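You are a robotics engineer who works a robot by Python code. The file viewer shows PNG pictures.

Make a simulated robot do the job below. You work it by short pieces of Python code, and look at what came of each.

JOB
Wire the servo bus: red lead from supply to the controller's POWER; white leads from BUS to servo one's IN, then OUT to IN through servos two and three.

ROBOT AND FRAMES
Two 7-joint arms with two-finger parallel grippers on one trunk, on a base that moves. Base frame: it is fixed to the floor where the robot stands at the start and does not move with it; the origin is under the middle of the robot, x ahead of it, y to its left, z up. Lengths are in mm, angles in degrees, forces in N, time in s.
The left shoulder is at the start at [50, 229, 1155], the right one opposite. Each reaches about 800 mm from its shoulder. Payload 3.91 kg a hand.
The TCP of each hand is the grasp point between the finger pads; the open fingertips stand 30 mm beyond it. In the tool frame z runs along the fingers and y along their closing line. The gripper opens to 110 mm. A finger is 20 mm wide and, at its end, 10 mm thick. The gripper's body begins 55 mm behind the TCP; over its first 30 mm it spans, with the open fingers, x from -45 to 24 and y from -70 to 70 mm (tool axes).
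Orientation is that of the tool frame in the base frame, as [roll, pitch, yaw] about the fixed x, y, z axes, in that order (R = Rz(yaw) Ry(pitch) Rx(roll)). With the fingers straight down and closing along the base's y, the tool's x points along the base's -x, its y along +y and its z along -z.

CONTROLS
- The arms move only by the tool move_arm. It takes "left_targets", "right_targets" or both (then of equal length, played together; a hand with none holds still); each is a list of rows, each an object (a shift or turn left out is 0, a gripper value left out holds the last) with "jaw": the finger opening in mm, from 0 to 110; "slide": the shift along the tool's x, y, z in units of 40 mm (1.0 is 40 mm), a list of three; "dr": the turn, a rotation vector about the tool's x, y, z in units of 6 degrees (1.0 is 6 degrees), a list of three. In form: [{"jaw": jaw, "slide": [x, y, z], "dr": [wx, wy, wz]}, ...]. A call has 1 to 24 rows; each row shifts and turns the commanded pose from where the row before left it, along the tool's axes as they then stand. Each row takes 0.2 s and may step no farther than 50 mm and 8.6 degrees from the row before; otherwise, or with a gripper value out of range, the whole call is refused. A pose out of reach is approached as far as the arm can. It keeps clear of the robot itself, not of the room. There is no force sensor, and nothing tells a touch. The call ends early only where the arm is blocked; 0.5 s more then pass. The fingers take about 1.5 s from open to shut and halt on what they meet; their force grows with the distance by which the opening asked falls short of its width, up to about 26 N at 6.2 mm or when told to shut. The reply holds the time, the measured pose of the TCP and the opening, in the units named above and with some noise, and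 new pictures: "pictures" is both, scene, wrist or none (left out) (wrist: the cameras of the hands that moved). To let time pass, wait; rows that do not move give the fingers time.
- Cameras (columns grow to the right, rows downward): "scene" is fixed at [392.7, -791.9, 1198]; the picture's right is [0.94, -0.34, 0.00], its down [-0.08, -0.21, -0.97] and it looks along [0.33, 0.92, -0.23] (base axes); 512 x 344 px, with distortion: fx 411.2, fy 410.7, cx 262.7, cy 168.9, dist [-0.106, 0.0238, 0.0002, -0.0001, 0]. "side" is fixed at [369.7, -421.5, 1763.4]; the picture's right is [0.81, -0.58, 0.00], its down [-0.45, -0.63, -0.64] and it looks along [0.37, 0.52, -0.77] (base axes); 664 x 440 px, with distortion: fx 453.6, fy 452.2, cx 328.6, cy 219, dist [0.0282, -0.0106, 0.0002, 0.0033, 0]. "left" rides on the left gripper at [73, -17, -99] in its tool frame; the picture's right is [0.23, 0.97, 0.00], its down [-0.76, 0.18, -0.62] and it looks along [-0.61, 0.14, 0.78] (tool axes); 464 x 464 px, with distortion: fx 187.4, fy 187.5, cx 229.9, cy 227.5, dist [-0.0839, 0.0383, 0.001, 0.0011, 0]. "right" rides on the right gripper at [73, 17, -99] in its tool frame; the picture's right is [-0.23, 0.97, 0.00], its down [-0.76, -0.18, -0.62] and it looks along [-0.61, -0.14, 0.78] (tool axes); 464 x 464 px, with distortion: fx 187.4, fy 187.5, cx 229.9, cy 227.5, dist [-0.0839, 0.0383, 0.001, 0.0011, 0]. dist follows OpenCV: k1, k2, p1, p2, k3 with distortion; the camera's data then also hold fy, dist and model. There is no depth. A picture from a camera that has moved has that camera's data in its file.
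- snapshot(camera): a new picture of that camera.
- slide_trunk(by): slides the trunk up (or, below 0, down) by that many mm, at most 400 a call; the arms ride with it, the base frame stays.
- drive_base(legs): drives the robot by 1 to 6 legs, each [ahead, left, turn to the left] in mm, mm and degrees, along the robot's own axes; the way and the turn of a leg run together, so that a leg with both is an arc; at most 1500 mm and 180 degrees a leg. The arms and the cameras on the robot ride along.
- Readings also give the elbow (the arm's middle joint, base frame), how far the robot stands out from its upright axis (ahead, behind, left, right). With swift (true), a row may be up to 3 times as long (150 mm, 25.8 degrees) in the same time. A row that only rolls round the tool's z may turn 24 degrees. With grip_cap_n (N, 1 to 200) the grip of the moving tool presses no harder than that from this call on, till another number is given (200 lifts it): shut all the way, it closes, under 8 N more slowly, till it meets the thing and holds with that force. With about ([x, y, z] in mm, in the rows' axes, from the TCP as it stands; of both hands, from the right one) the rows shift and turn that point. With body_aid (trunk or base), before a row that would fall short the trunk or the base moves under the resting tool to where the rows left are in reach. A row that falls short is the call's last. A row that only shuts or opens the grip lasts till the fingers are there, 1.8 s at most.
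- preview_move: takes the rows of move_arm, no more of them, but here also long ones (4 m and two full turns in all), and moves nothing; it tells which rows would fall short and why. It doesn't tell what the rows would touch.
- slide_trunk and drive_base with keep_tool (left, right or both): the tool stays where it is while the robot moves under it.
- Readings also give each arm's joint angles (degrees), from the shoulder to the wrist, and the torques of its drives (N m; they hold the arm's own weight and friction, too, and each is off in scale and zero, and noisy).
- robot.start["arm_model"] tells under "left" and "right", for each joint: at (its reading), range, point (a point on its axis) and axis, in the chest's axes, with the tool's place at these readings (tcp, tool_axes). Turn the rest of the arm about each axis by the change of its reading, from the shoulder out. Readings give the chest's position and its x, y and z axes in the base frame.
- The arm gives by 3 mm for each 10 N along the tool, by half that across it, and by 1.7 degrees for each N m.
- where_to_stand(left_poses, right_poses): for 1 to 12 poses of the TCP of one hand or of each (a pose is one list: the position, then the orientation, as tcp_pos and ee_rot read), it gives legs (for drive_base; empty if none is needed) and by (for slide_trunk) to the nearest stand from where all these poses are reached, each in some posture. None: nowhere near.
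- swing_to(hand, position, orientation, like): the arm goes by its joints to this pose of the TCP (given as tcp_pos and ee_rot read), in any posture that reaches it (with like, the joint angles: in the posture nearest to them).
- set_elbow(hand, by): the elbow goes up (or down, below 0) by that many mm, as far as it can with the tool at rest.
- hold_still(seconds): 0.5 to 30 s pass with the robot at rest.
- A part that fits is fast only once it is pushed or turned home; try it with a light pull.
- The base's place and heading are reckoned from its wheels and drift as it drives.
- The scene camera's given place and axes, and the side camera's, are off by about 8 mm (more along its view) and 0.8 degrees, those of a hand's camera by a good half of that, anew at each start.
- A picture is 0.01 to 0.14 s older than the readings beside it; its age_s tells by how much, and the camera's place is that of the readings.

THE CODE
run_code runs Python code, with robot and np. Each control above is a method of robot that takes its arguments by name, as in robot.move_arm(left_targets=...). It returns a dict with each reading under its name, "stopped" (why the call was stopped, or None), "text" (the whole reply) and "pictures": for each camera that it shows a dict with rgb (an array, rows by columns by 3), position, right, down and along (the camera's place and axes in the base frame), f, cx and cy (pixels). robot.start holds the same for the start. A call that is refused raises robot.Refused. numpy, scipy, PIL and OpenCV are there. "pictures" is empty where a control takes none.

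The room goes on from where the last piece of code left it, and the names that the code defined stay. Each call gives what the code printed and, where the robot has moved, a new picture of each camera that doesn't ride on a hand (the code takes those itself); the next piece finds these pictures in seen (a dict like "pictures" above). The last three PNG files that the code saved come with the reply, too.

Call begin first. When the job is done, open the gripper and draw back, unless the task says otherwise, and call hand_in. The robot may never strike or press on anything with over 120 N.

Request:
begin()

```text
The code runs in /workdir/runs/start0.
t: 0.0
left_tcp_pos: [316.2, 155.4, 1173.5]
left_ee_rot: [-179.9, 0.0, -179.9]
left_gripper_width: 109.9
left_joint angles: [116.8, 44.7, -77.0, 118.5, -56.7, 107.1, -98.7]
left_joint torques: [12.93, -1.25, 3.14, -1.71, 0.07, -0.18, -0.11]
left_elbow: [256.9, 434.4, 1263.8]
right_tcp_pos: [403.9, -103.3, 1146.9]
right_ee_rot: [179.9, 0.0, 179.8]
right_gripper_width: 109.9
right_joint angles: [105.9, 31.0, -75.9, 101.5, -71.2, 108.5, -104.5]
right_joint torques: [9.21, -1.48, 4.14, -0.16, 0.05, -0.01, -0.1]
right_elbow: [313.4, -372.3, 1235.4]
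trunk travel left (down, up): [-375.0, 128.0]
robot x, y, heading: [2.5, -0.2, 0.2]
stands out: [449.0, 295.0, 498.0, 436.0]
chest position: [0.0, -0.5, 1154.6]
chest axes: [[1.0, 0.0, 0.0], [0.0, 1.0, 0.0], [0.0, 0.0, 1.0]]
at 0 s; pictures: scene, side
```

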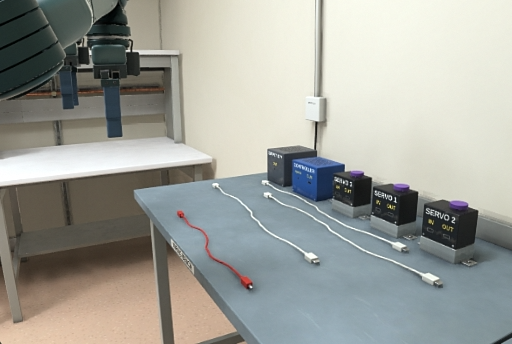

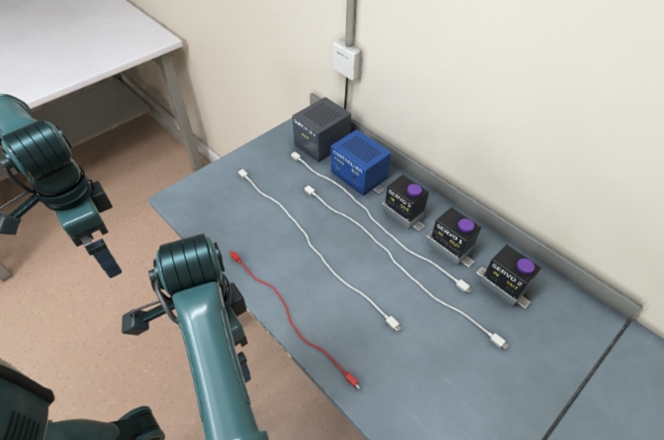

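```python
import cv2, json
from PIL import Image
print(robot.start.keys())
for k,v in robot.start['pictures'].items():
    print(k,{a:(b if a!='rgb' else b.shape) for a,b in v.items()})
print(robot.start['arm_model'])
def save(name,im,box=None,s=1):
    if box: im=im[box[1]:box[3],box[0]:box[2]]
    im=cv2.resize(im,None,fx=s,fy=s,interpolation=cv2.INTER_CUBIC)
    Image.fromarray(im).save(name)
save('a.png',robot.start['pictures']['scene']['rgb'],(160,120,512,320),4)
save('b.png',robot.start['pictures']['side']['rgb'],(200,80,580,400),3.5)
r=robot.snapshot(camera='right')
print(r['text'])
save('c.png',r['pictures']['right']['rgb'],None,2)
```

```text
dict_keys(['stopped', 'text', 't', 'left_tcp_pos', 'left_ee_rot', 'left_gripper_width', 'left_joint angles', 'left_joint torques', 'left_elbow', 'right_tcp_pos', 'right_ee_rot', 'right_gripper_width', 'right_joint angles', 'right_joint torques', 'right_elbow', 'trunk travel left (down, up)', 'robot x, y, heading', 'stands out', 'chest position', 'chest axes', 'pictures', 'arm_model'])
scene {'position': array([ 392.7, -791.9, 1198. ]), 'right': array([ 0.9418, -0.3362,  0.    ]), 'down': array([-0.0758, -0.2123, -0.9743]), 'along': array([ 0.3275,  0.9176, -0.2254]), 'f': 411.2, 'cx': 262.7, 'cy': 168.9, 'fy': 410.7, 'dist': array([-1.06e-01,  2.38e-02,  2.00e-04, -1.00e-04,  0.00e+00]), 'model': 'radial', 'age_s': 0.083, 'rgb': (344, 512, 3)}
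right {'position': array([ 330.9,  -86.6, 1245.8]), 'right': array([0.2286, 0.9735, 0.0015]), 'down': array([ 0.7609, -0.1797,  0.6235]), 'along': array([ 0.6072, -0.1414, -0.7819]), 'f': 187.4, 'cx': 229.9, 'cy': 227.5, 'fy': 187.5, 'dist': array([-0.0839,  0.0383,  0.001 ,  0.0011,  0.    ]), 'model': 'radial', 'age_s': 0.033, 'rgb': (464, 464, 3)}
left {'position': array([ 243.2,  138.9, 1272.1]), 'right': array([-0.2282,  0.9737, -0.0011]), 'down': array([0.7612, 0.1791, 0.6233]), 'along': array([ 0.6071,  0.1414, -0.7819]), 'f': 187.4, 'cx': 229.9, 'cy': 227.5, 'fy': 187.5, 'dist': array([-0.0839,  0.0383,  0.001 ,  0.0011,  0.    ]), 'model': 'radial', 'age_s': 0.028, 'rgb': (464, 464, 3)}
side {'position': array([ 369.7, -421.5, 1763.4]), 'right': array([ 0.8146, -0.5801,  0.    ]), 'down': array([-0.447 , -0.6276, -0.6374]), 'along': array([ 0.3697,  0.5192, -0.7705]), 'f': 453.6, 'cx': 328.6, 'cy': 219.0, 'fy': 452.2, 'dist': array([ 0.0282, -0.0106,  0.0002,  0.0033,  0.    ]), 'model': 'radial', 'age_s': 0.113, 'rgb': (440, 664, 3)}
{'left': {'at': [116.79, 44.73, -77.0, 118.52, -56.7, 107.07, -98.67], 'range': [[-66.0, 170.0], [-23.0, 147.0], [-147.0, 147.0], [2.0, 144.0], [-164.0, 164.0], [-115.0, 115.0], [-172.0, 172.0]], 'point': [[50.0, 164.6, 0.0], [50.0, 229.0, 0.0], [109.0, 294.4, 29.8], [256.8, 433.3, 109.5], [286.9, 348.4, 148.3], [316.6, 155.8, 208.5], [316.6, 155.7, 153.5]], 'axis': [[0.0, -1.0, 0.0], [-0.4507, 0.0, 0.8927], [-0.6342, -0.7037, -0.3202], [0.5804, -0.1598, -0.7985], [-0.1459, 0.9443, -0.2951], [0.9883, 0.1528, 0.0002], [-0.0004, 0.0015, 1.0]], 'slides': [False, False, False, False, False, False, False], 'tcp': [316.7, 155.5, 18.5], 'tool_axes': [[-1.0, -0.0021, -0.0004], [-0.0021, 1.0, -0.0015], [0.0004, -0.0015, -1.0]]}, 'right': {'at':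 [105.94, 30.97, -75.89, 101.52, -71.23, 108.46, -104.54], 'range': [[-66.0, 170.0], [-23.0, 147.0], [-147.0, 147.0], [2.0, 144.0], [-164.0, 164.0], [-115.0, 115.0], [-172.0, 172.0]], 'point': [[50.0, -164.6, 0.0], [50.0, -229.0, 0.0], [126.7, -276.9, 21.9], [313.9, -371.9, 80.4], [354.7, -290.5, 116.9], [403.6, -103.3, 181.6], [403.6, -103.3, 126.6]], 'axis': [[0.0, -1.0, 0.0], [0.2746, 0.0, -0.9616], [0.8245, -0.5145, 0.2354], [-0.3869, -0.2091, 0.8981], [0.2398, 0.9176, 0.317], [-0.9675, 0.2528, 0.0003], [-0.0002, 0.0005, -1.0]], 'slides': [False, False, False, False, False, False, False], 'tcp': [403.6, -103.3, -8.4], 'tool_axes': [[-1.0, 0.0017, 0.0002], [0.0017, 1.0, 0.0005], [-0.0002, 0.0005, -1.0]]}}
taken
at 0 s; pictures: a.png, b.png, c.png
```

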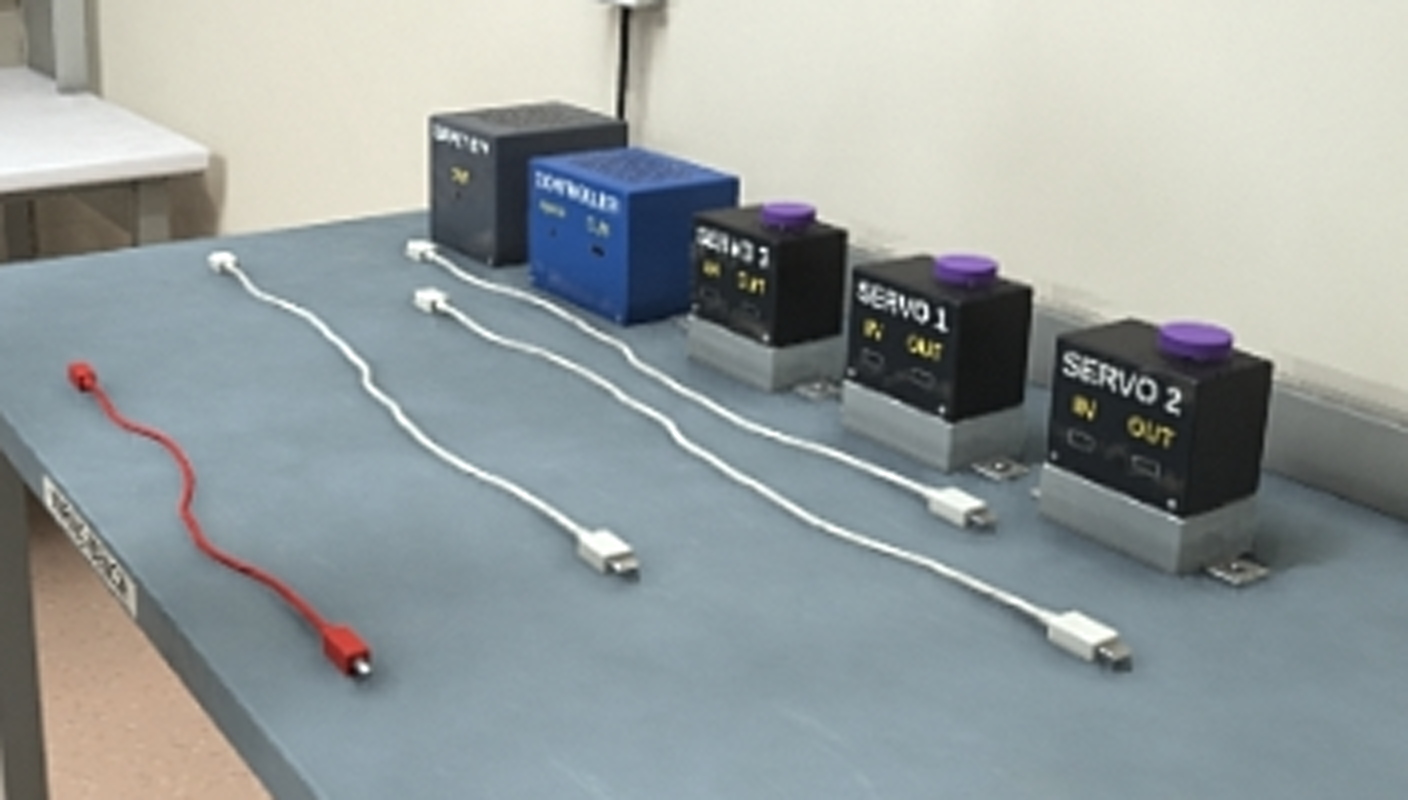

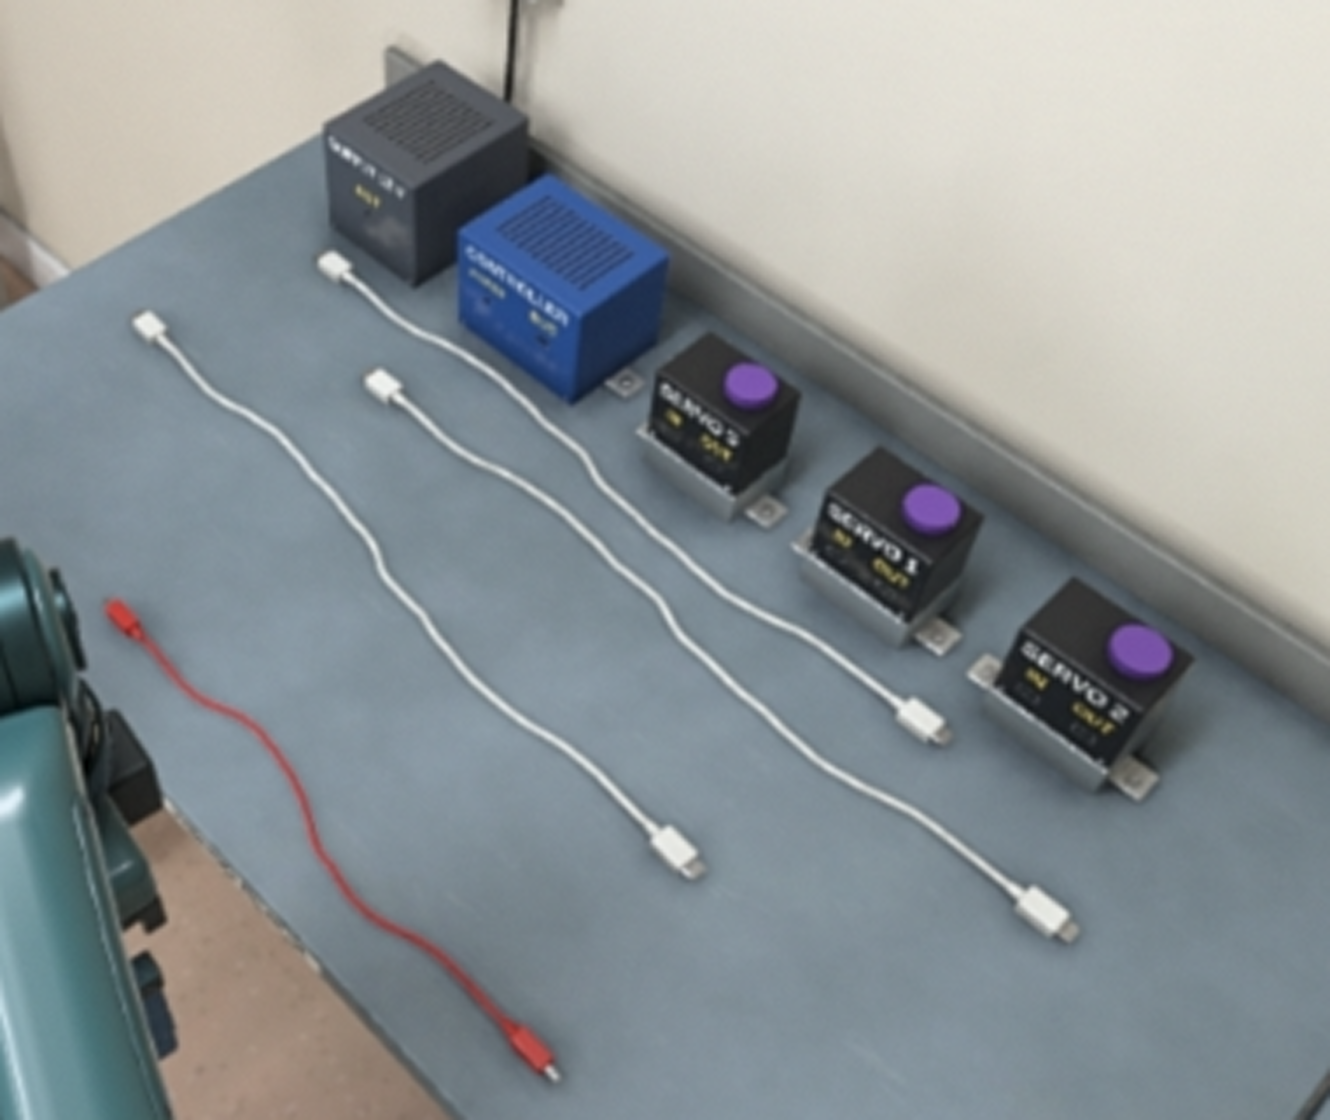

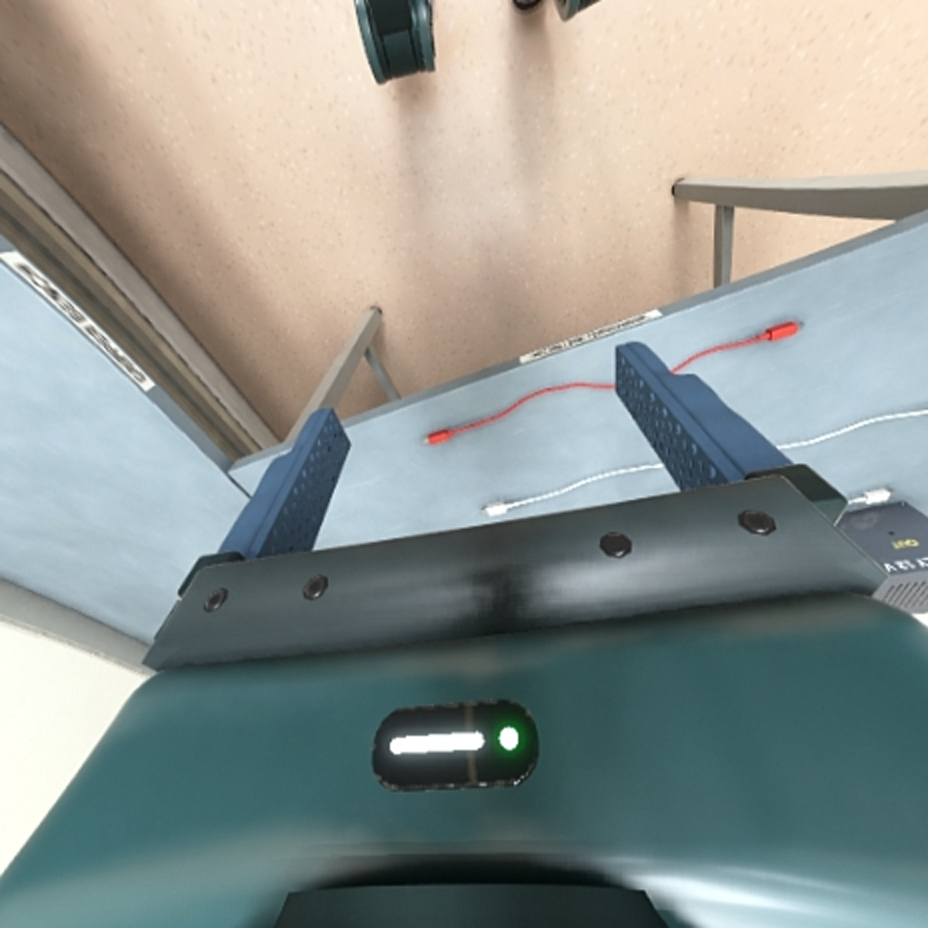

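```python
from scipy.spatial.transform import Rotation as Rot
np.set_printoptions(precision=1,suppress=True,linewidth=160)
def K(c): return np.array([[c['f'],0,c['cx']],[0,c.get('fy',c['f']),c['cy']],[0,0,1.]])
def Rc(c): return np.array([c['right'],c['down'],c['along']]).T
def ray(c,px):
    u=cv2.undistortPointsIter(np.array(px,float).reshape(1,1,2),K(c),np.array(c['dist'],float),None,None,(3,100,1e-9))[0,0]
    d=Rc(c)@np.array([u[0],u[1],1]); return np.array(c['position'],float),d/np.linalg.norm(d)
def proj(c,P):
    P=np.array(P,float).reshape(-1,3)
    q=(P-np.array(c['position']))@Rc(c)
    o,_=cv2.projectPoints(q,np.zeros(3),np.zeros(3),K(c),np.array(c['dist'],float))
    return o.reshape(-1,2)
def tri(obs):
    A=np.zeros((3,3));b=np.zeros(3);rs=[ray(c,p) for c,p in obs]
    for o,d in rs:
        M=np.eye(3)-np.outer(d,d);A+=M;b+=M@o
    P=np.linalg.solve(A,b)
    return P,np.array([np.linalg.norm(np.cross(P-o,d)) for o,d in rs])
def onplane(c,px,ax=2,v=0):
    o,d=ray(c,px);return o+d*(v-o[ax])/d[ax]
def un(p,box,s): return ((p[0]+.5)/s-.5+box[0],(p[1]+.5)/s-.5+box[1])
S=robot.start['pictures']
F={'red near':((345,650),(531,1047)),'red far':((82,377),(124,618)),'A near':((605,552),(675,848)),'A far':((223,263),(149,326)),
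'B near':((1083,636),(1043,912)),'B far':((429,299),(383,386)),'C near':((958,507),(922,718)),'C far':((420,250),(334,266)),
'sup':((459,195),(368,210)),'pow':((553,231),(488,300)),'bus':((598,250),(543,341)),'s2in':((1082,438),(1028,695)),'s2out':((1146,466),(1084,733)),
's1horn':((967,266),(931,508)),'s2horn':((1196,335),(1140,650)),'s3horn':((789,211),(751,384)),'ctl top corner':((629,192),(582,315)),'ctl bottom corner':((626,324),(571,402)),
'sup top corner':((495,135),(417,180)),'sup bottom':((494,266),(414,285)),'s2 base corner':((1178,576),(1100,790))}
for k,(a,b) in F.items():
    print(k,*tri([(S['scene'],un(a,(160,120),4)),(S['side'],un(b,(200,80),3.5))]))
```

```text
red near [ 592.9 -171.7  846.1] [9.7 9.7]
red far [541.9 234.1 844.5] [11.7 11.7]
A near [ 742.2 -123.7  847.9] [9.8 9.8]
A far [695.6 482.6 844.1] [12.6 12.6]
B near [ 897.6 -283.9  850.4] [7.7 7.7]
B far [811.9 311.  850.1] [12. 12.]
C near [ 936.9 -145.9  850.5] [9.2 9.2]
C far [855.8 451.2 849.1] [12.3 12.3]
sup [890.3 449.2 894.4] [13. 13.]
pow [908.2 303.6 896.2] [11.4 11.4]
bus [916.4 243.2 895.6] [11.2 11.2]
s2in [ 975.6 -186.8  898.1] [7.4 7.4]
s2out [ 983.2 -224.7  896.3] [8. 8.]
s1horn [990.6 -69.8 957.3] [8.8 8.8]
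s2horn [1011.2 -219.3  958.6] [7.7 7.7]
s3horn [969.2  79.5 957.5] [10.2 10.2]
ctl top corner [923.2 209.8 945.7] [11.6 11.6]
ctl bottom corner [925.4 214.6 846.7] [10.5 10.5]
sup top corner [901.9 396.1 954.9] [14.9 14.9]
sup bottom [899.7 396.2 845.6] [12.3 12.3]
s2 base corner [ 992.5 -246.8  846.1] [9.6 9.6]
at 0 s; pictures: none, as the robot has not moved
```

```python
c=r['pictures']['right']
for n,p in {'edge far left':(927,220),'edge mid':(600,340),'edge corner':(230,472),'side table edge':(0,245),'side table edge2':(150,390)}.items():
    print(n,onplane(c,un(p,(0,0),2),2,840))
for n,p in {'leg left foot':(677,188),'leg right foot':(376,312),'wheel front':(395,80)}.items():
    print(n,onplane(c,un(p,(0,0),2),2,0),onplane(c,un(p,(0,0),2),2,100))
for n,p in {'corner':(150,201),'edge':(365,438),'seam1':(545,438),'seam2':(632,318)}.items():
    print(n,onplane(S['side'],p,2,840))
save('a.png',S['left']['rgb'],None,2)
print(robot.where_to_stand(right_poses=[[930,-230,915,180,0,188],[900,-284,865,180,0,90],[590,-170,865,180,0,90]])['text'])
print(robot.where_to_stand(right_poses=[[930,-230,915,180,30,188]])['text'])
```

```text
edge far left [471.9 326.7 840. ]
edge mid [519.9  31.4 840. ]
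edge corner [ 597.9 -498.3  840. ]
side table edge [ 288.4 -535.3  840. ]
side table edge2 [ 452.6 -517.3  840. ]
leg left foot [507. 494.   0.] [492.8 447.4 100. ]
leg right foot [ 645.1 -444.3    0. ] [ 619.9 -415.6  100. ]
wheel front [ 126.1 -200.5    0. ] [ 142.6 -191.4  100. ]
corner [452.5 535.8 840. ]
edge [ 557.5 -274.4  840. ]
seam1 [ 832.2 -466.8  840. ]
seam2 [1192.2 -418.7  840. ]
legs: [[375.0, -150.0, 0.0], [0.0, 0.0, 15.0]]
by: 0.0
legs: [[300.0, 0.0, 0.0]]
by: 0.0
at 0 s; pictures: scene, side, a.png
```

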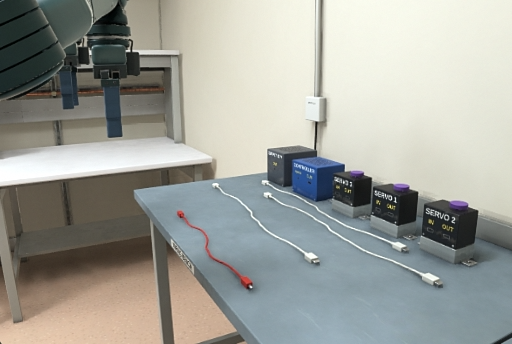

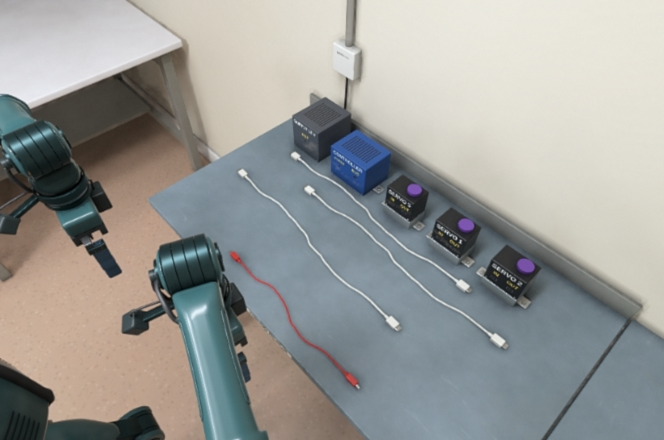

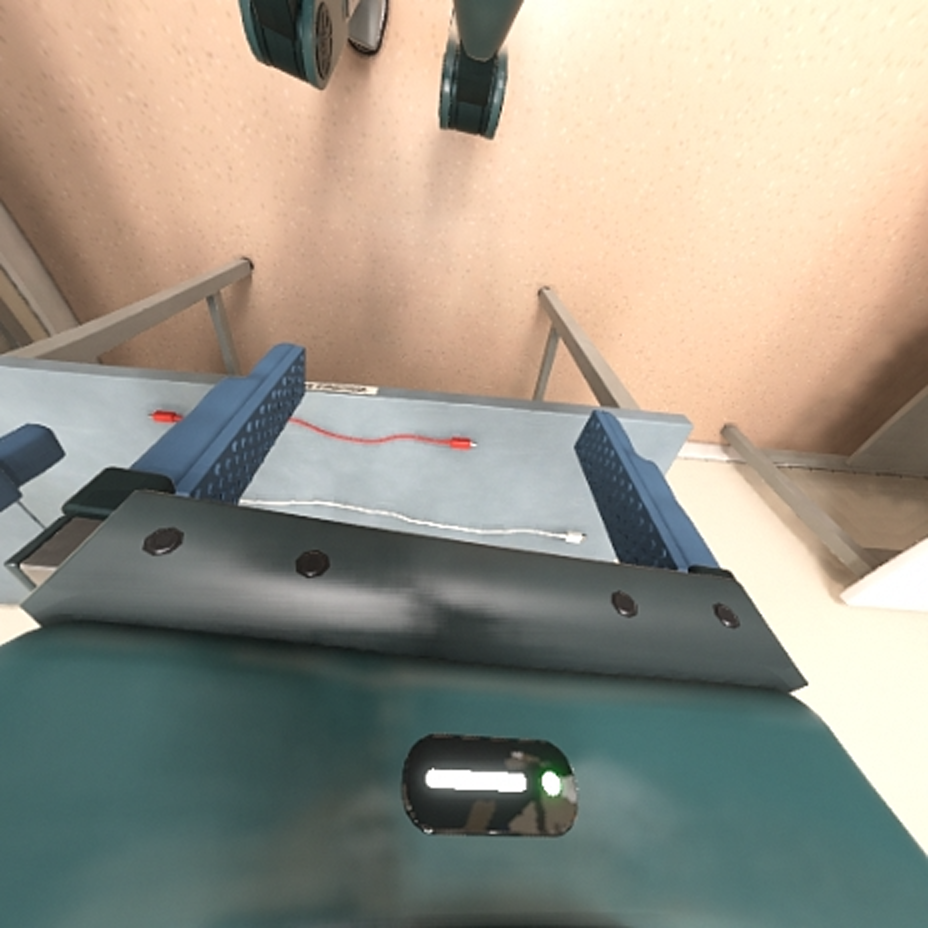

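```python
LAST={'r':robot.start}
def upd(r):
    if 'left_tcp_pos' in r: LAST['r']=r
    if r.get('stopped'): print('STOPPED:',r['stopped'])
    return r
def eul(e): return Rot.from_euler('xyz',e,degrees=True).as_matrix()
def toeul(R): return Rot.from_matrix(R).as_euler('xyz',degrees=True)
def pose(h,r=None):
    r=r or LAST['r']; return np.array(r[h+'_tcp_pos'],float),eul(r[h+'_ee_rot'])
def mkrows(p0,R0,p1,R1,step=30,astep=7,jaw=None,n=None):
    rv=Rot.from_matrix(R0.T@R1).as_rotvec()
    if n is None: n=max(1,int(np.ceil(max(np.linalg.norm(p1-p0)/step,np.degrees(np.linalg.norm(rv))/astep))))
    rows=[]
    for i in range(n):
        Ri=R0@Rot.from_rotvec(rv*i/n).as_matrix()
        row={'slide':[float(x) for x in Ri.T@(p1-p0)/n/40],'dr':[float(x) for x in np.degrees(rv)/n/6]}
        if jaw is not None: row['jaw']=float(jaw)
        rows.append(row)
    return rows
def send(h,rows,**kw):
    for i in range(0,len(rows),24):
        r=upd(robot.move_arm(**{h+'_targets':rows[i:i+24]},**kw))
        if r.get('stopped'): print(r['text']); break
    return r
def goto(h,p=None,R=None,step=30,astep=7,jaw=None,**kw):
    p0,R0=pose(h); p=p0 if p is None else np.array(p,float); R=R0 if R is None else R
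    r=send(h,mkrows(p0,R0,p,R,step,astep,jaw),**kw)
    p1,R1=pose(h); e=np.linalg.norm(p1-p); ea=np.degrees(np.linalg.norm(Rot.from_matrix(R1.T@R).as_rotvec()))
    if e>3 or ea>2: print('goto off by',p1-p,ea)
    return r
def prev(h,pts):
    p0,R0=pose(h);rows=[]
    for p,R in pts:
        p=np.array(p,float);rows+=mkrows(p0,R0,p,R,n=1);p0,R0=p,R
    return robot.preview_move(**{h+'_targets':rows})['text']
def TR(heading,tilt=0):
    # tool down, its -x (front) toward heading; tilt leans the fingers toward the heading
    Rz=Rot.from_euler('z',heading,degrees=True).as_matrix()
    return Rz@Rot.from_euler('y',-tilt,degrees=True).as_matrix()@np.diag([-1.,1,-1])
def st(h=None):
    r=LAST['r']
    for k in (['left','right'] if h is None else [h]):
        print(k,r[k+'_tcp_pos'],r[k+'_ee_rot'],r[k+'_gripper_width'],'q',r[k+'_joint angles'],'elbow',r[k+'_elbow'])
def snap(c): return robot.snapshot(camera=c)['pictures'][c]
print(TR(0,30))
print(prev('right',[([404,-103,1147],TR(80)),([404,-103,1147],TR(160))]))
print(prev('right',[([404,-103,1147],TR(-80))]))
print(prev('left',[([316,155,1173],TR(-80))]))
print(prev('left',[([316,155,1173],TR(80))]))
```

```text
[[-0.9  0.   0.5]
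 [ 0.   1.   0. ]
 [-0.5  0.  -0.9]]
right hand would fall short: row 1, 2 (row 1: joint 6, 7 at its end (1 is at the shoulder); short by 1.0 mm and 10.0 degrees; another posture of the arm reaches the last pose; with body_aid the robot looks for a place from which the rows are in reach)
every row is in reach
every row is in reach
every row is in reach
at 0 s; pictures: scene, side
```

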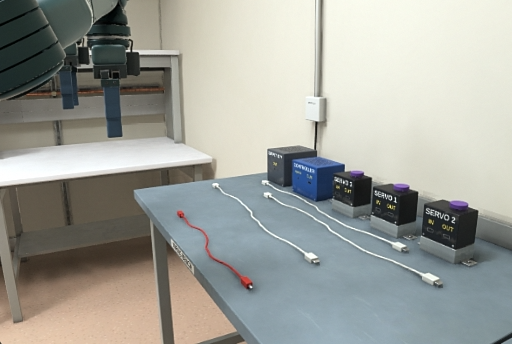

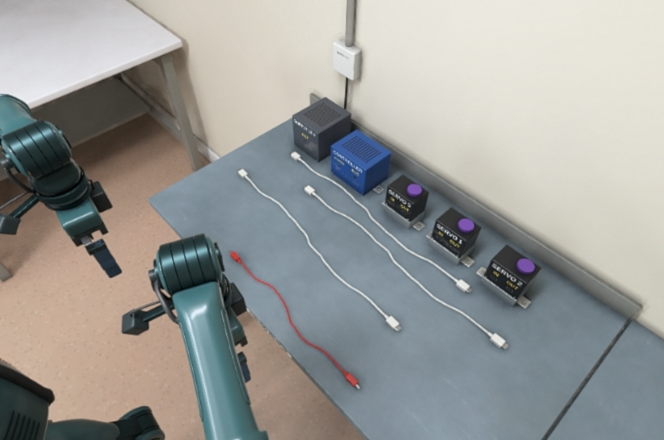

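```python
import time
t0=time.time()
goto('right',[404,-150,1147],TR(-90))
st(); print(LAST['r']['stands out'],time.time()-t0)
c=snap('right');save('a.png',c['rgb'],None,2)
```

```text
left [316.2, 155.4, 1173.5] [-179.9, 0.0, -179.9] 109.9 q [116.8, 44.7, -77.0, 118.5, -56.7, 107.1, -98.7] elbow [256.9, 434.4, 1263.8]
right [404.1, -150.6, 1146.2] [-179.9, -0.1, 90.2] 109.9 q [119.7, 39.8, -93.2, 104.3, -63.7, 99.5, -24.2] elbow [269.5, -412.3, 1278.8]
[474.0, 295.0, 498.0, 473.0] 1.5409109592437744
at 3 s; pictures: scene, side, a.png
```

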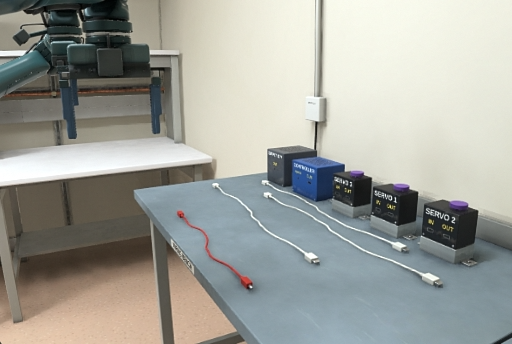

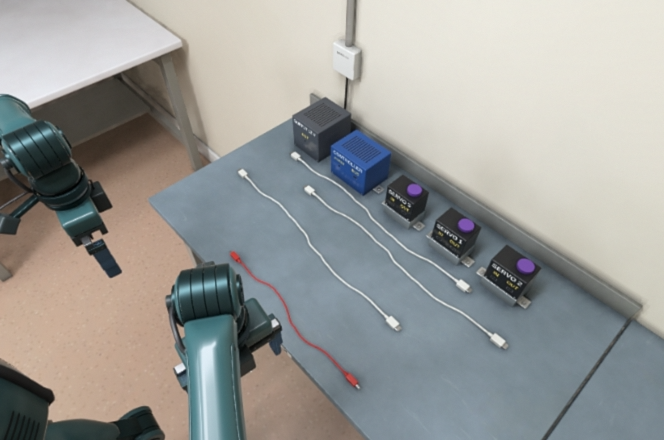

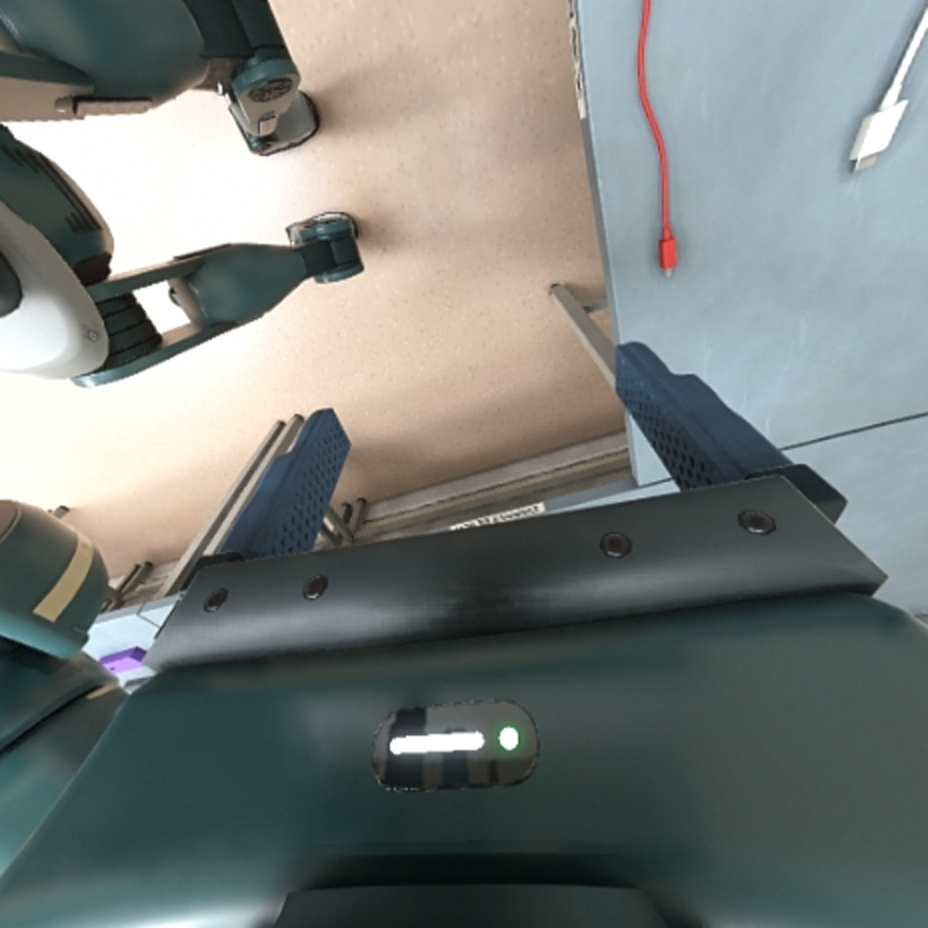

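```python
goto('right',[404,-150,1147],TR(0))
r=upd(robot.drive_base(legs=[[0,0,7.8],[260,0,0]]))
print(r['text'])
```

```text
t: 8.9
left_tcp_pos: [545.7, 233.0, 1173.1]
left_ee_rot: [-179.9, 0.0, -172.2]
left_gripper_width: 109.9
left_joint angles: [116.7, 44.8, -77.1, 118.7, -56.8, 106.9, -98.6]
left_joint torques: [12.91, -0.82, 2.97, -1.85, 0.1, -0.15, -0.16]
left_elbow: [449.6, 500.5, 1265.1]
right_tcp_pos: [672.5, -58.0, 1146.1]
right_ee_rot: [-179.9, -0.1, -172.5]
right_gripper_width: 109.9
right_joint angles: [114.3, 39.7, -86.4, 104.5, -66.6, 103.3, -111.6]
right_joint torques: [8.83, -1.79, 4.21, -0.21, 0.12, -0.04, -0.1]
right_elbow: [581.7, -335.1, 1261.4]
trunk travel left (down, up): [-376.0, 127.0]
robot x, y, heading: [254.3, 38.8, 7.7]
stands out: [449.0, 295.0, 498.0, 473.0]
chest position: [252.2, 35.0, 1156.9]
chest axes: [[0.9909, 0.1345, -0.0004], [-0.1345, 0.9909, 0.0], [0.0004, 0.0001, 1.0]]
at 9 s; pictures: scene, side
```

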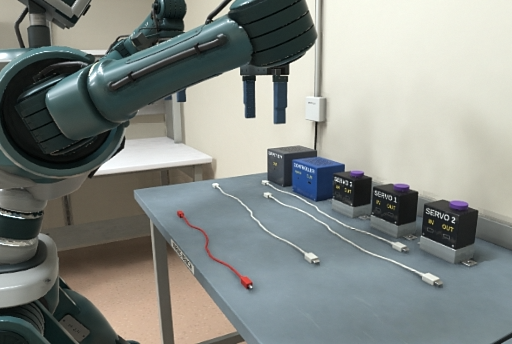

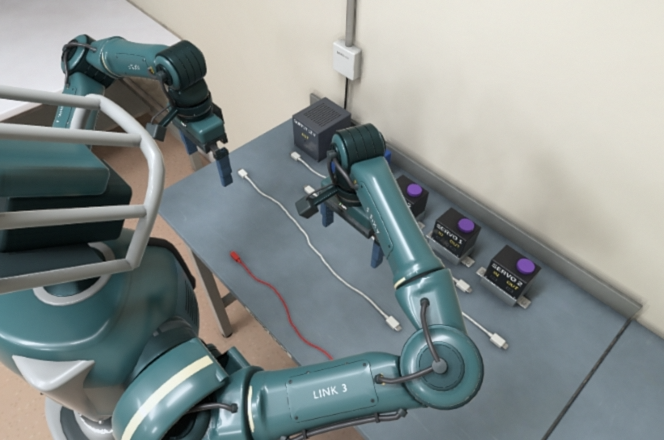

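```python
YAW=7.8
RT=Rot.from_euler('z',YAW,degrees=True).as_matrix()
def W(u,v,z): return RT@np.array([u,v,z],float)
def U(p): return RT.T@np.array(p,float)
def TT(h=0,t=0): return TR(h+YAW,t)
PIC={}
def shot(h,name,n=1):
    cs=[snap(h) for i in range(n)]
    c=dict(cs[0]); c['rgb']=np.mean([x['rgb'].astype(float) for x in cs],0).round().astype(np.uint8)
    for k in ['position','right','down','along']: c[k]=np.mean([x[k] for x in cs],0)
    c['hand']=h
    if h in('left','right'): c['tcp'],c['R']=pose(h)
    PIC[name]=c; return c
def up(im): return im[::-1,::-1].copy()
print(prev('right',[(W(780,-250,1050),TT(0,30)),(W(840,-260,930),TT(0,30))]))
print(prev('left',[(W(700,240,1100),TT(0,30)),(W(840,240,930),TT(0,30))]))
print(U(pose('left')[0]),U(pose('right')[0]))
```

```text
every row is in reach
every row is in reach
[ 572.3  156.8 1173.1] [ 658.4 -148.7 1146.1]
at 9 s; pictures: scene, side
```

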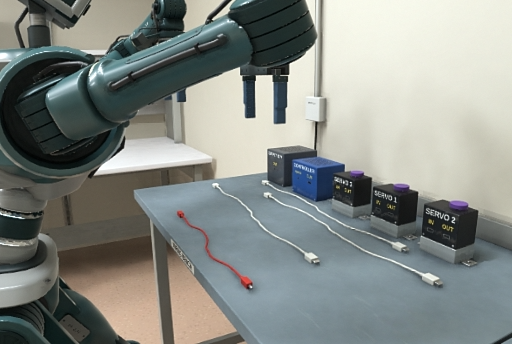

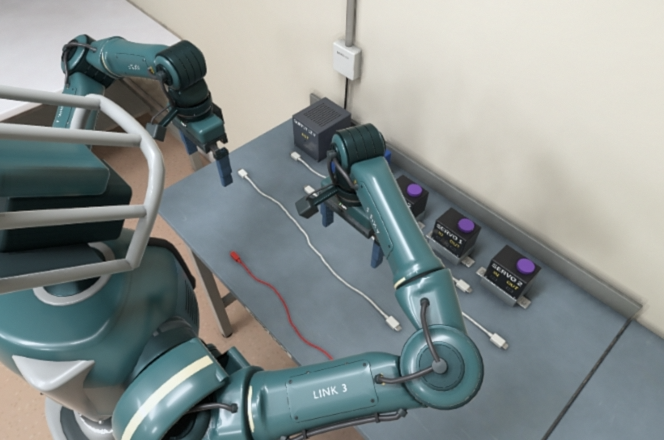

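```python
goto('right',W(780,-250,1050),TT(0,30)); goto('right',W(830,-260,950),TT(0,30))
goto('left',W(700,240,1100),TT(0,30)); goto('left',W(830,240,950),TT(0,30))
st()
save('a.png',up(shot('right','r1',3)['rgb']),None,2.5)
save('b.png',up(shot('left','l1',3)['rgb']),None,2.5)
```

```text
goto off by [-1.1 -2.8 -0.5] 0.31615602203895393
goto off by [1.4 1.9 2.5] 0.09999999048071369
goto off by [-1.4 -1.6  2.2] 0.1999621851353147
left [789.2, 350.9, 948.7] [179.7, 30.1, -171.9] 109.9 q [88.4, 49.0, -95.7, 97.6, -116.9, 65.0, -123.8] elbow [459.7, 515.6, 1152.0]
right [859.2, -143.1, 952.7] [179.9, 29.9, -172.4] 109.9 q [90.6, 51.2, -98.1, 96.8, -114.2, 62.5, -126.9] elbow [570.3, -382.5, 1154.6]
at 16 s; pictures: scene, side, a.png, b.png
```

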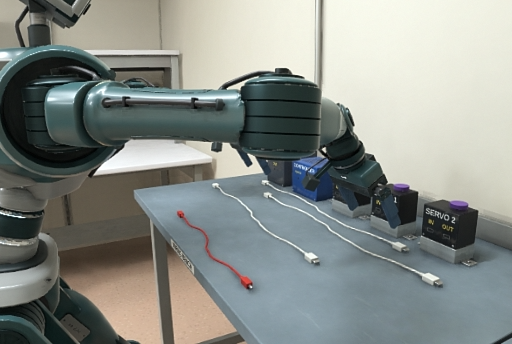

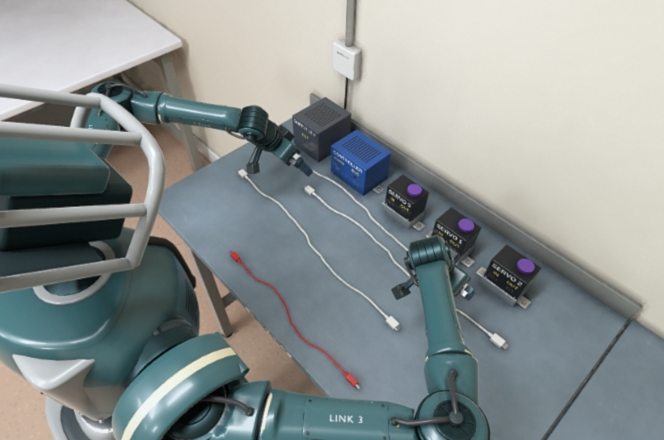

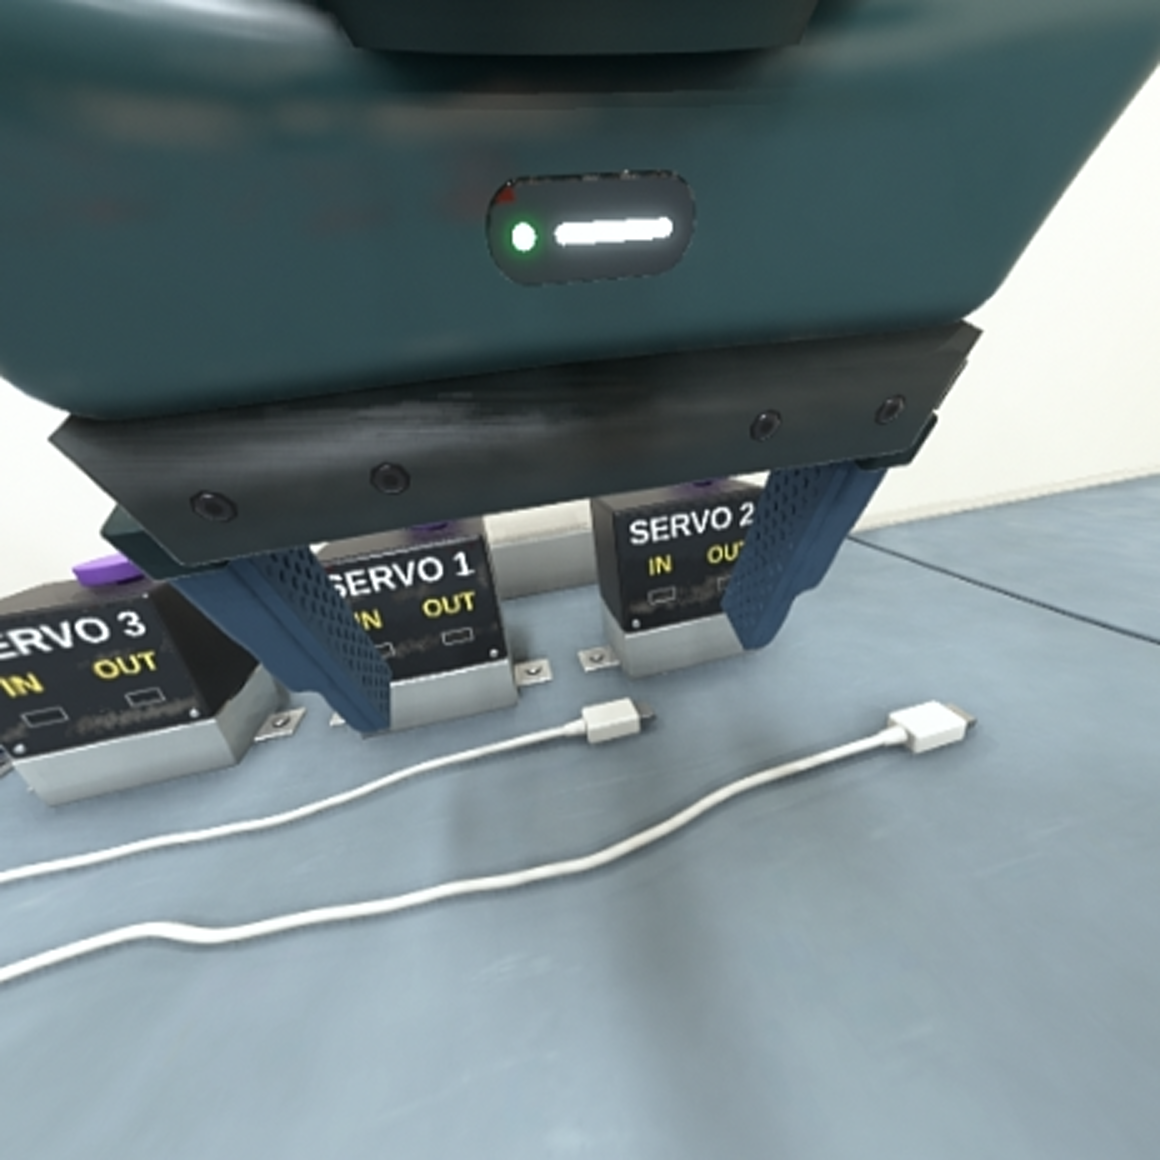

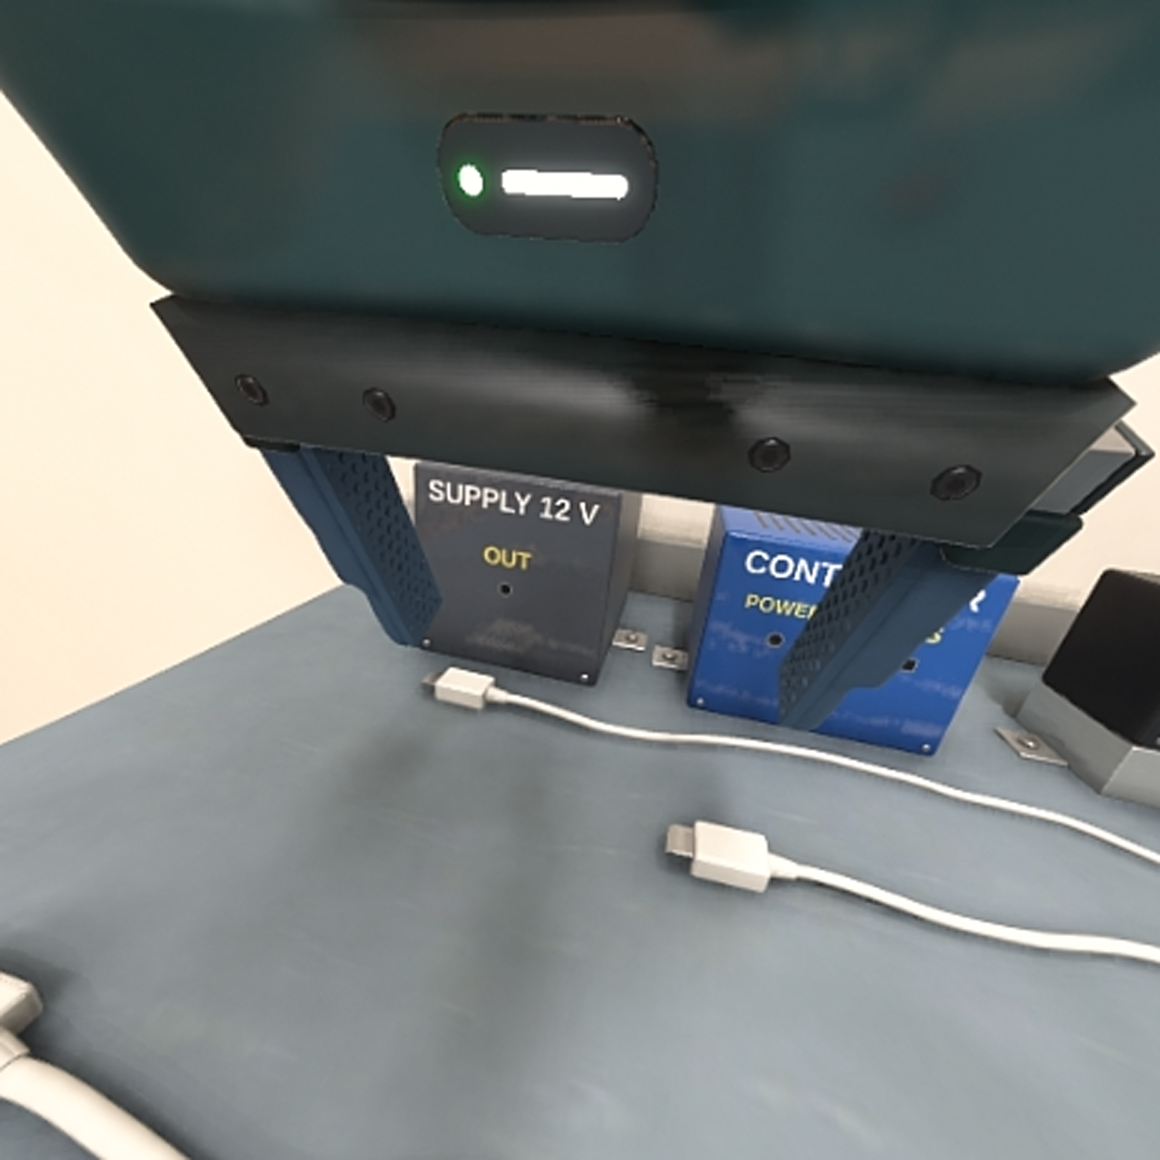

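```python
np.set_printoptions(precision=2)
def hs(t=0.5): return upd(robot.hold_still(seconds=t))
for i in range(4):
    r=hs(); print(r['left_tcp_pos'],r['left_ee_rot'],r['right_tcp_pos'],r['right_ee_rot'],r['chest position'],r['right_joint torques'])
def rel(h,d,dr=(0,0,0),n=1,jaw=None,**kw):
    # d: shift in table axes (mm), dr: rotation vector in table axes (deg)
    p0,R0=pose(h)
    R1=Rot.from_rotvec(RT@np.radians(dr)).as_matrix()@R0
    return send(h,mkrows(p0,R0,p0+RT@np.array(d,float),R1,n=n,jaw=jaw),**kw)
for d in [(0,0,1),(0,0,1),(0,0,-1),(0,0,-1),(0,.5,0),(0,.5,0),(0,-.5,0),(0,-.5,0),(1,0,0),(1,0,0),(-1,0,0),(-1,0,0)]:
    a=U(pose('right')[0]); rel('right',d); b=U(pose('right')[0]); hs(); c=U(pose('right')[0]); print(d,b-a,c-a)
print([snap('right')['position'] for i in range(3)])
```

```text
[789.1, 350.7, 948.4] [179.7, 30.1, -171.9] [859.2, -143.0, 952.9] [179.9, 29.9, -172.4] [252.1, 35.8, 1157.5] [9.83, -1.41, 4.8, 1.29, -0.25, -0.34, -0.02]
[789.0, 350.7, 948.5] [179.7, 30.1, -171.9] [859.2, -143.0, 952.9] [179.9, 29.9, -172.4] [252.2, 35.8, 1157.5] [9.83, -1.16, 4.86, 0.9, -0.19, -0.36, -0.07]
[789.0, 350.8, 948.6] [179.7, 30.1, -171.9] [859.2, -143.0, 952.9] [179.9, 29.9, -172.4] [252.2, 35.8, 1157.5] [10.08, -0.93, 5.19, 1.23, -0.21, -0.29, -0.01]
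[789.0, 350.8, 948.6] [179.7, 30.1, -171.9] [859.2, -143.0, 952.9] [179.9, 29.9, -172.4] [252.2, 35.8, 1157.5] [10.25, -1.49, 5.2, 1.0, -0.18, -0.33, -0.04]
(0, 0, 1) [0.69 0.61 1.8 ] [0.68 0.51 1.9 ]
(0, 0, 1) [-0.65  0.39 -1.1 ] [-0.67  0.29 -1.1 ]
(0, 0, -1) [0. 0. 0.] [0. 0. 0.]
(0, 0, -1) [ 0.4  -0.76  0.3 ] [ 0.29 -0.85  0.2 ]
(0, 0.5, 0) [-0.59  1.59 -1.4 ] [-0.67  1.71 -1.4 ]
(0, 0.5, 0) [0.01 0.1  0.  ] [0.01 0.1  0.  ]
(0, -0.5, 0) [0. 0. 0.] [-0.01 -0.1   0.  ]
(0, -0.5, 0) [-0.81 -1.5  -0.2 ] [-0.71 -1.52 -0.2 ]
(1, 0, 0) [1.77 0.36 1.  ] [1.78 0.46 1.  ]
(1, 0, 0) [ 1.9  -0.87 -0.9 ] [ 1.72 -0.74 -0.9 ]
(-1, 0, 0) [-1.31  0.78 -1.4 ] [-1.23  0.57 -1.4 ]
(-1, 0, 0) [-1.76  1.15  0.6 ] [-1.87  1.06  0.6 ]
[array([ 746.6, -141.2, 1000. ]), array([ 746.6, -141.2, 1000. ]), array([ 746.6, -141.2, 1000. ])]
at 30 s; pictures: scene, side
```

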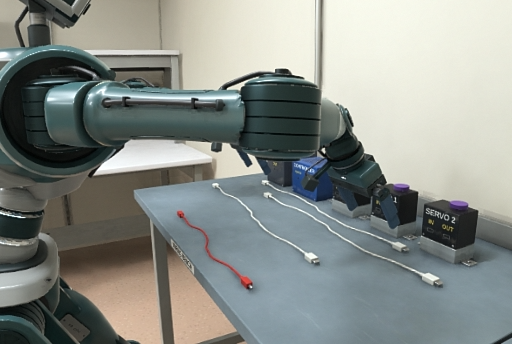

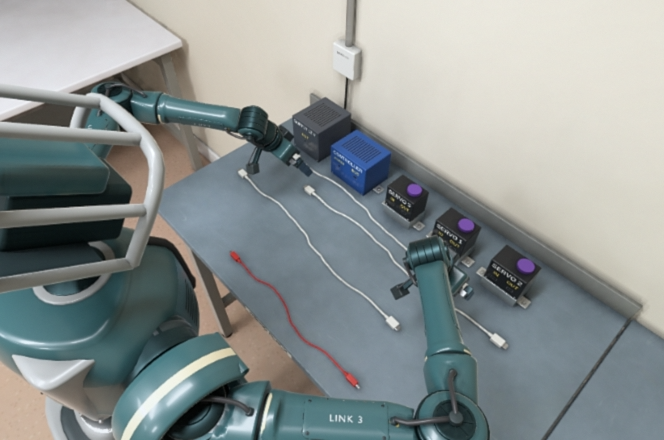

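```python
PR=[(860,-340,930,0,30),(880,-340,905,0,40),(850,-380,930,25,30),(850,-300,930,-25,30),(885,-330,920,0,10),(860,-340,960,0,20),
    (850,-260,910,0,45),(880,-190,905,0,40),(850,-230,930,25,30),(850,-150,930,-25,30),(885,-190,920,0,10),(860,-110,930,10,30),(870,-40,910,15,40),(850,-70,930,30,25)]
for i,(u,v,z,h,t) in enumerate(PR):
    tx=prev('right',[(W(u,v,z),TT(h,t))])
    if 'every row' not in tx: print(i,tx); continue
    goto('right',W(u,v,z),TT(h,t)); hs(); shot('right',f'R{i}',2)
goto('right',W(780,-260,1000),TT(0,30))
def sheet(name,keys,box=(0,130,464,400),cols=3,s=1):
    ims=[cv2.resize(up(PIC[k]['rgb'])[box[1]:box[3],box[0]:box[2]],None,fx=s,fy=s,interpolation=cv2.INTER_CUBIC) for k in keys if k in PIC]
    while len(ims)%cols: ims.append(ims[0]*0)
    Image.fromarray(np.vstack([np.hstack(ims[i:i+cols]) for i in range(0,len(ims),cols)])).save(name)
sheet('a.png',[f'R{i}' for i in range(14)])
```

```text
2 right hand would fall short: row 1 (row 1: joint 7 at its end (1 is at the shoulder); short by 18.0 mm and 10.0 degrees; another posture of the arm reaches the last pose; with body_aid the robot looks for a place from which the rows are in reach)
goto off by [-0.94  2.61 -1.6 ] 0.4568775944981277
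goto off by [-1.37  2.14  4.2 ] 0.39988641195860036
at 54 s; pictures: scene, side, a.png
```

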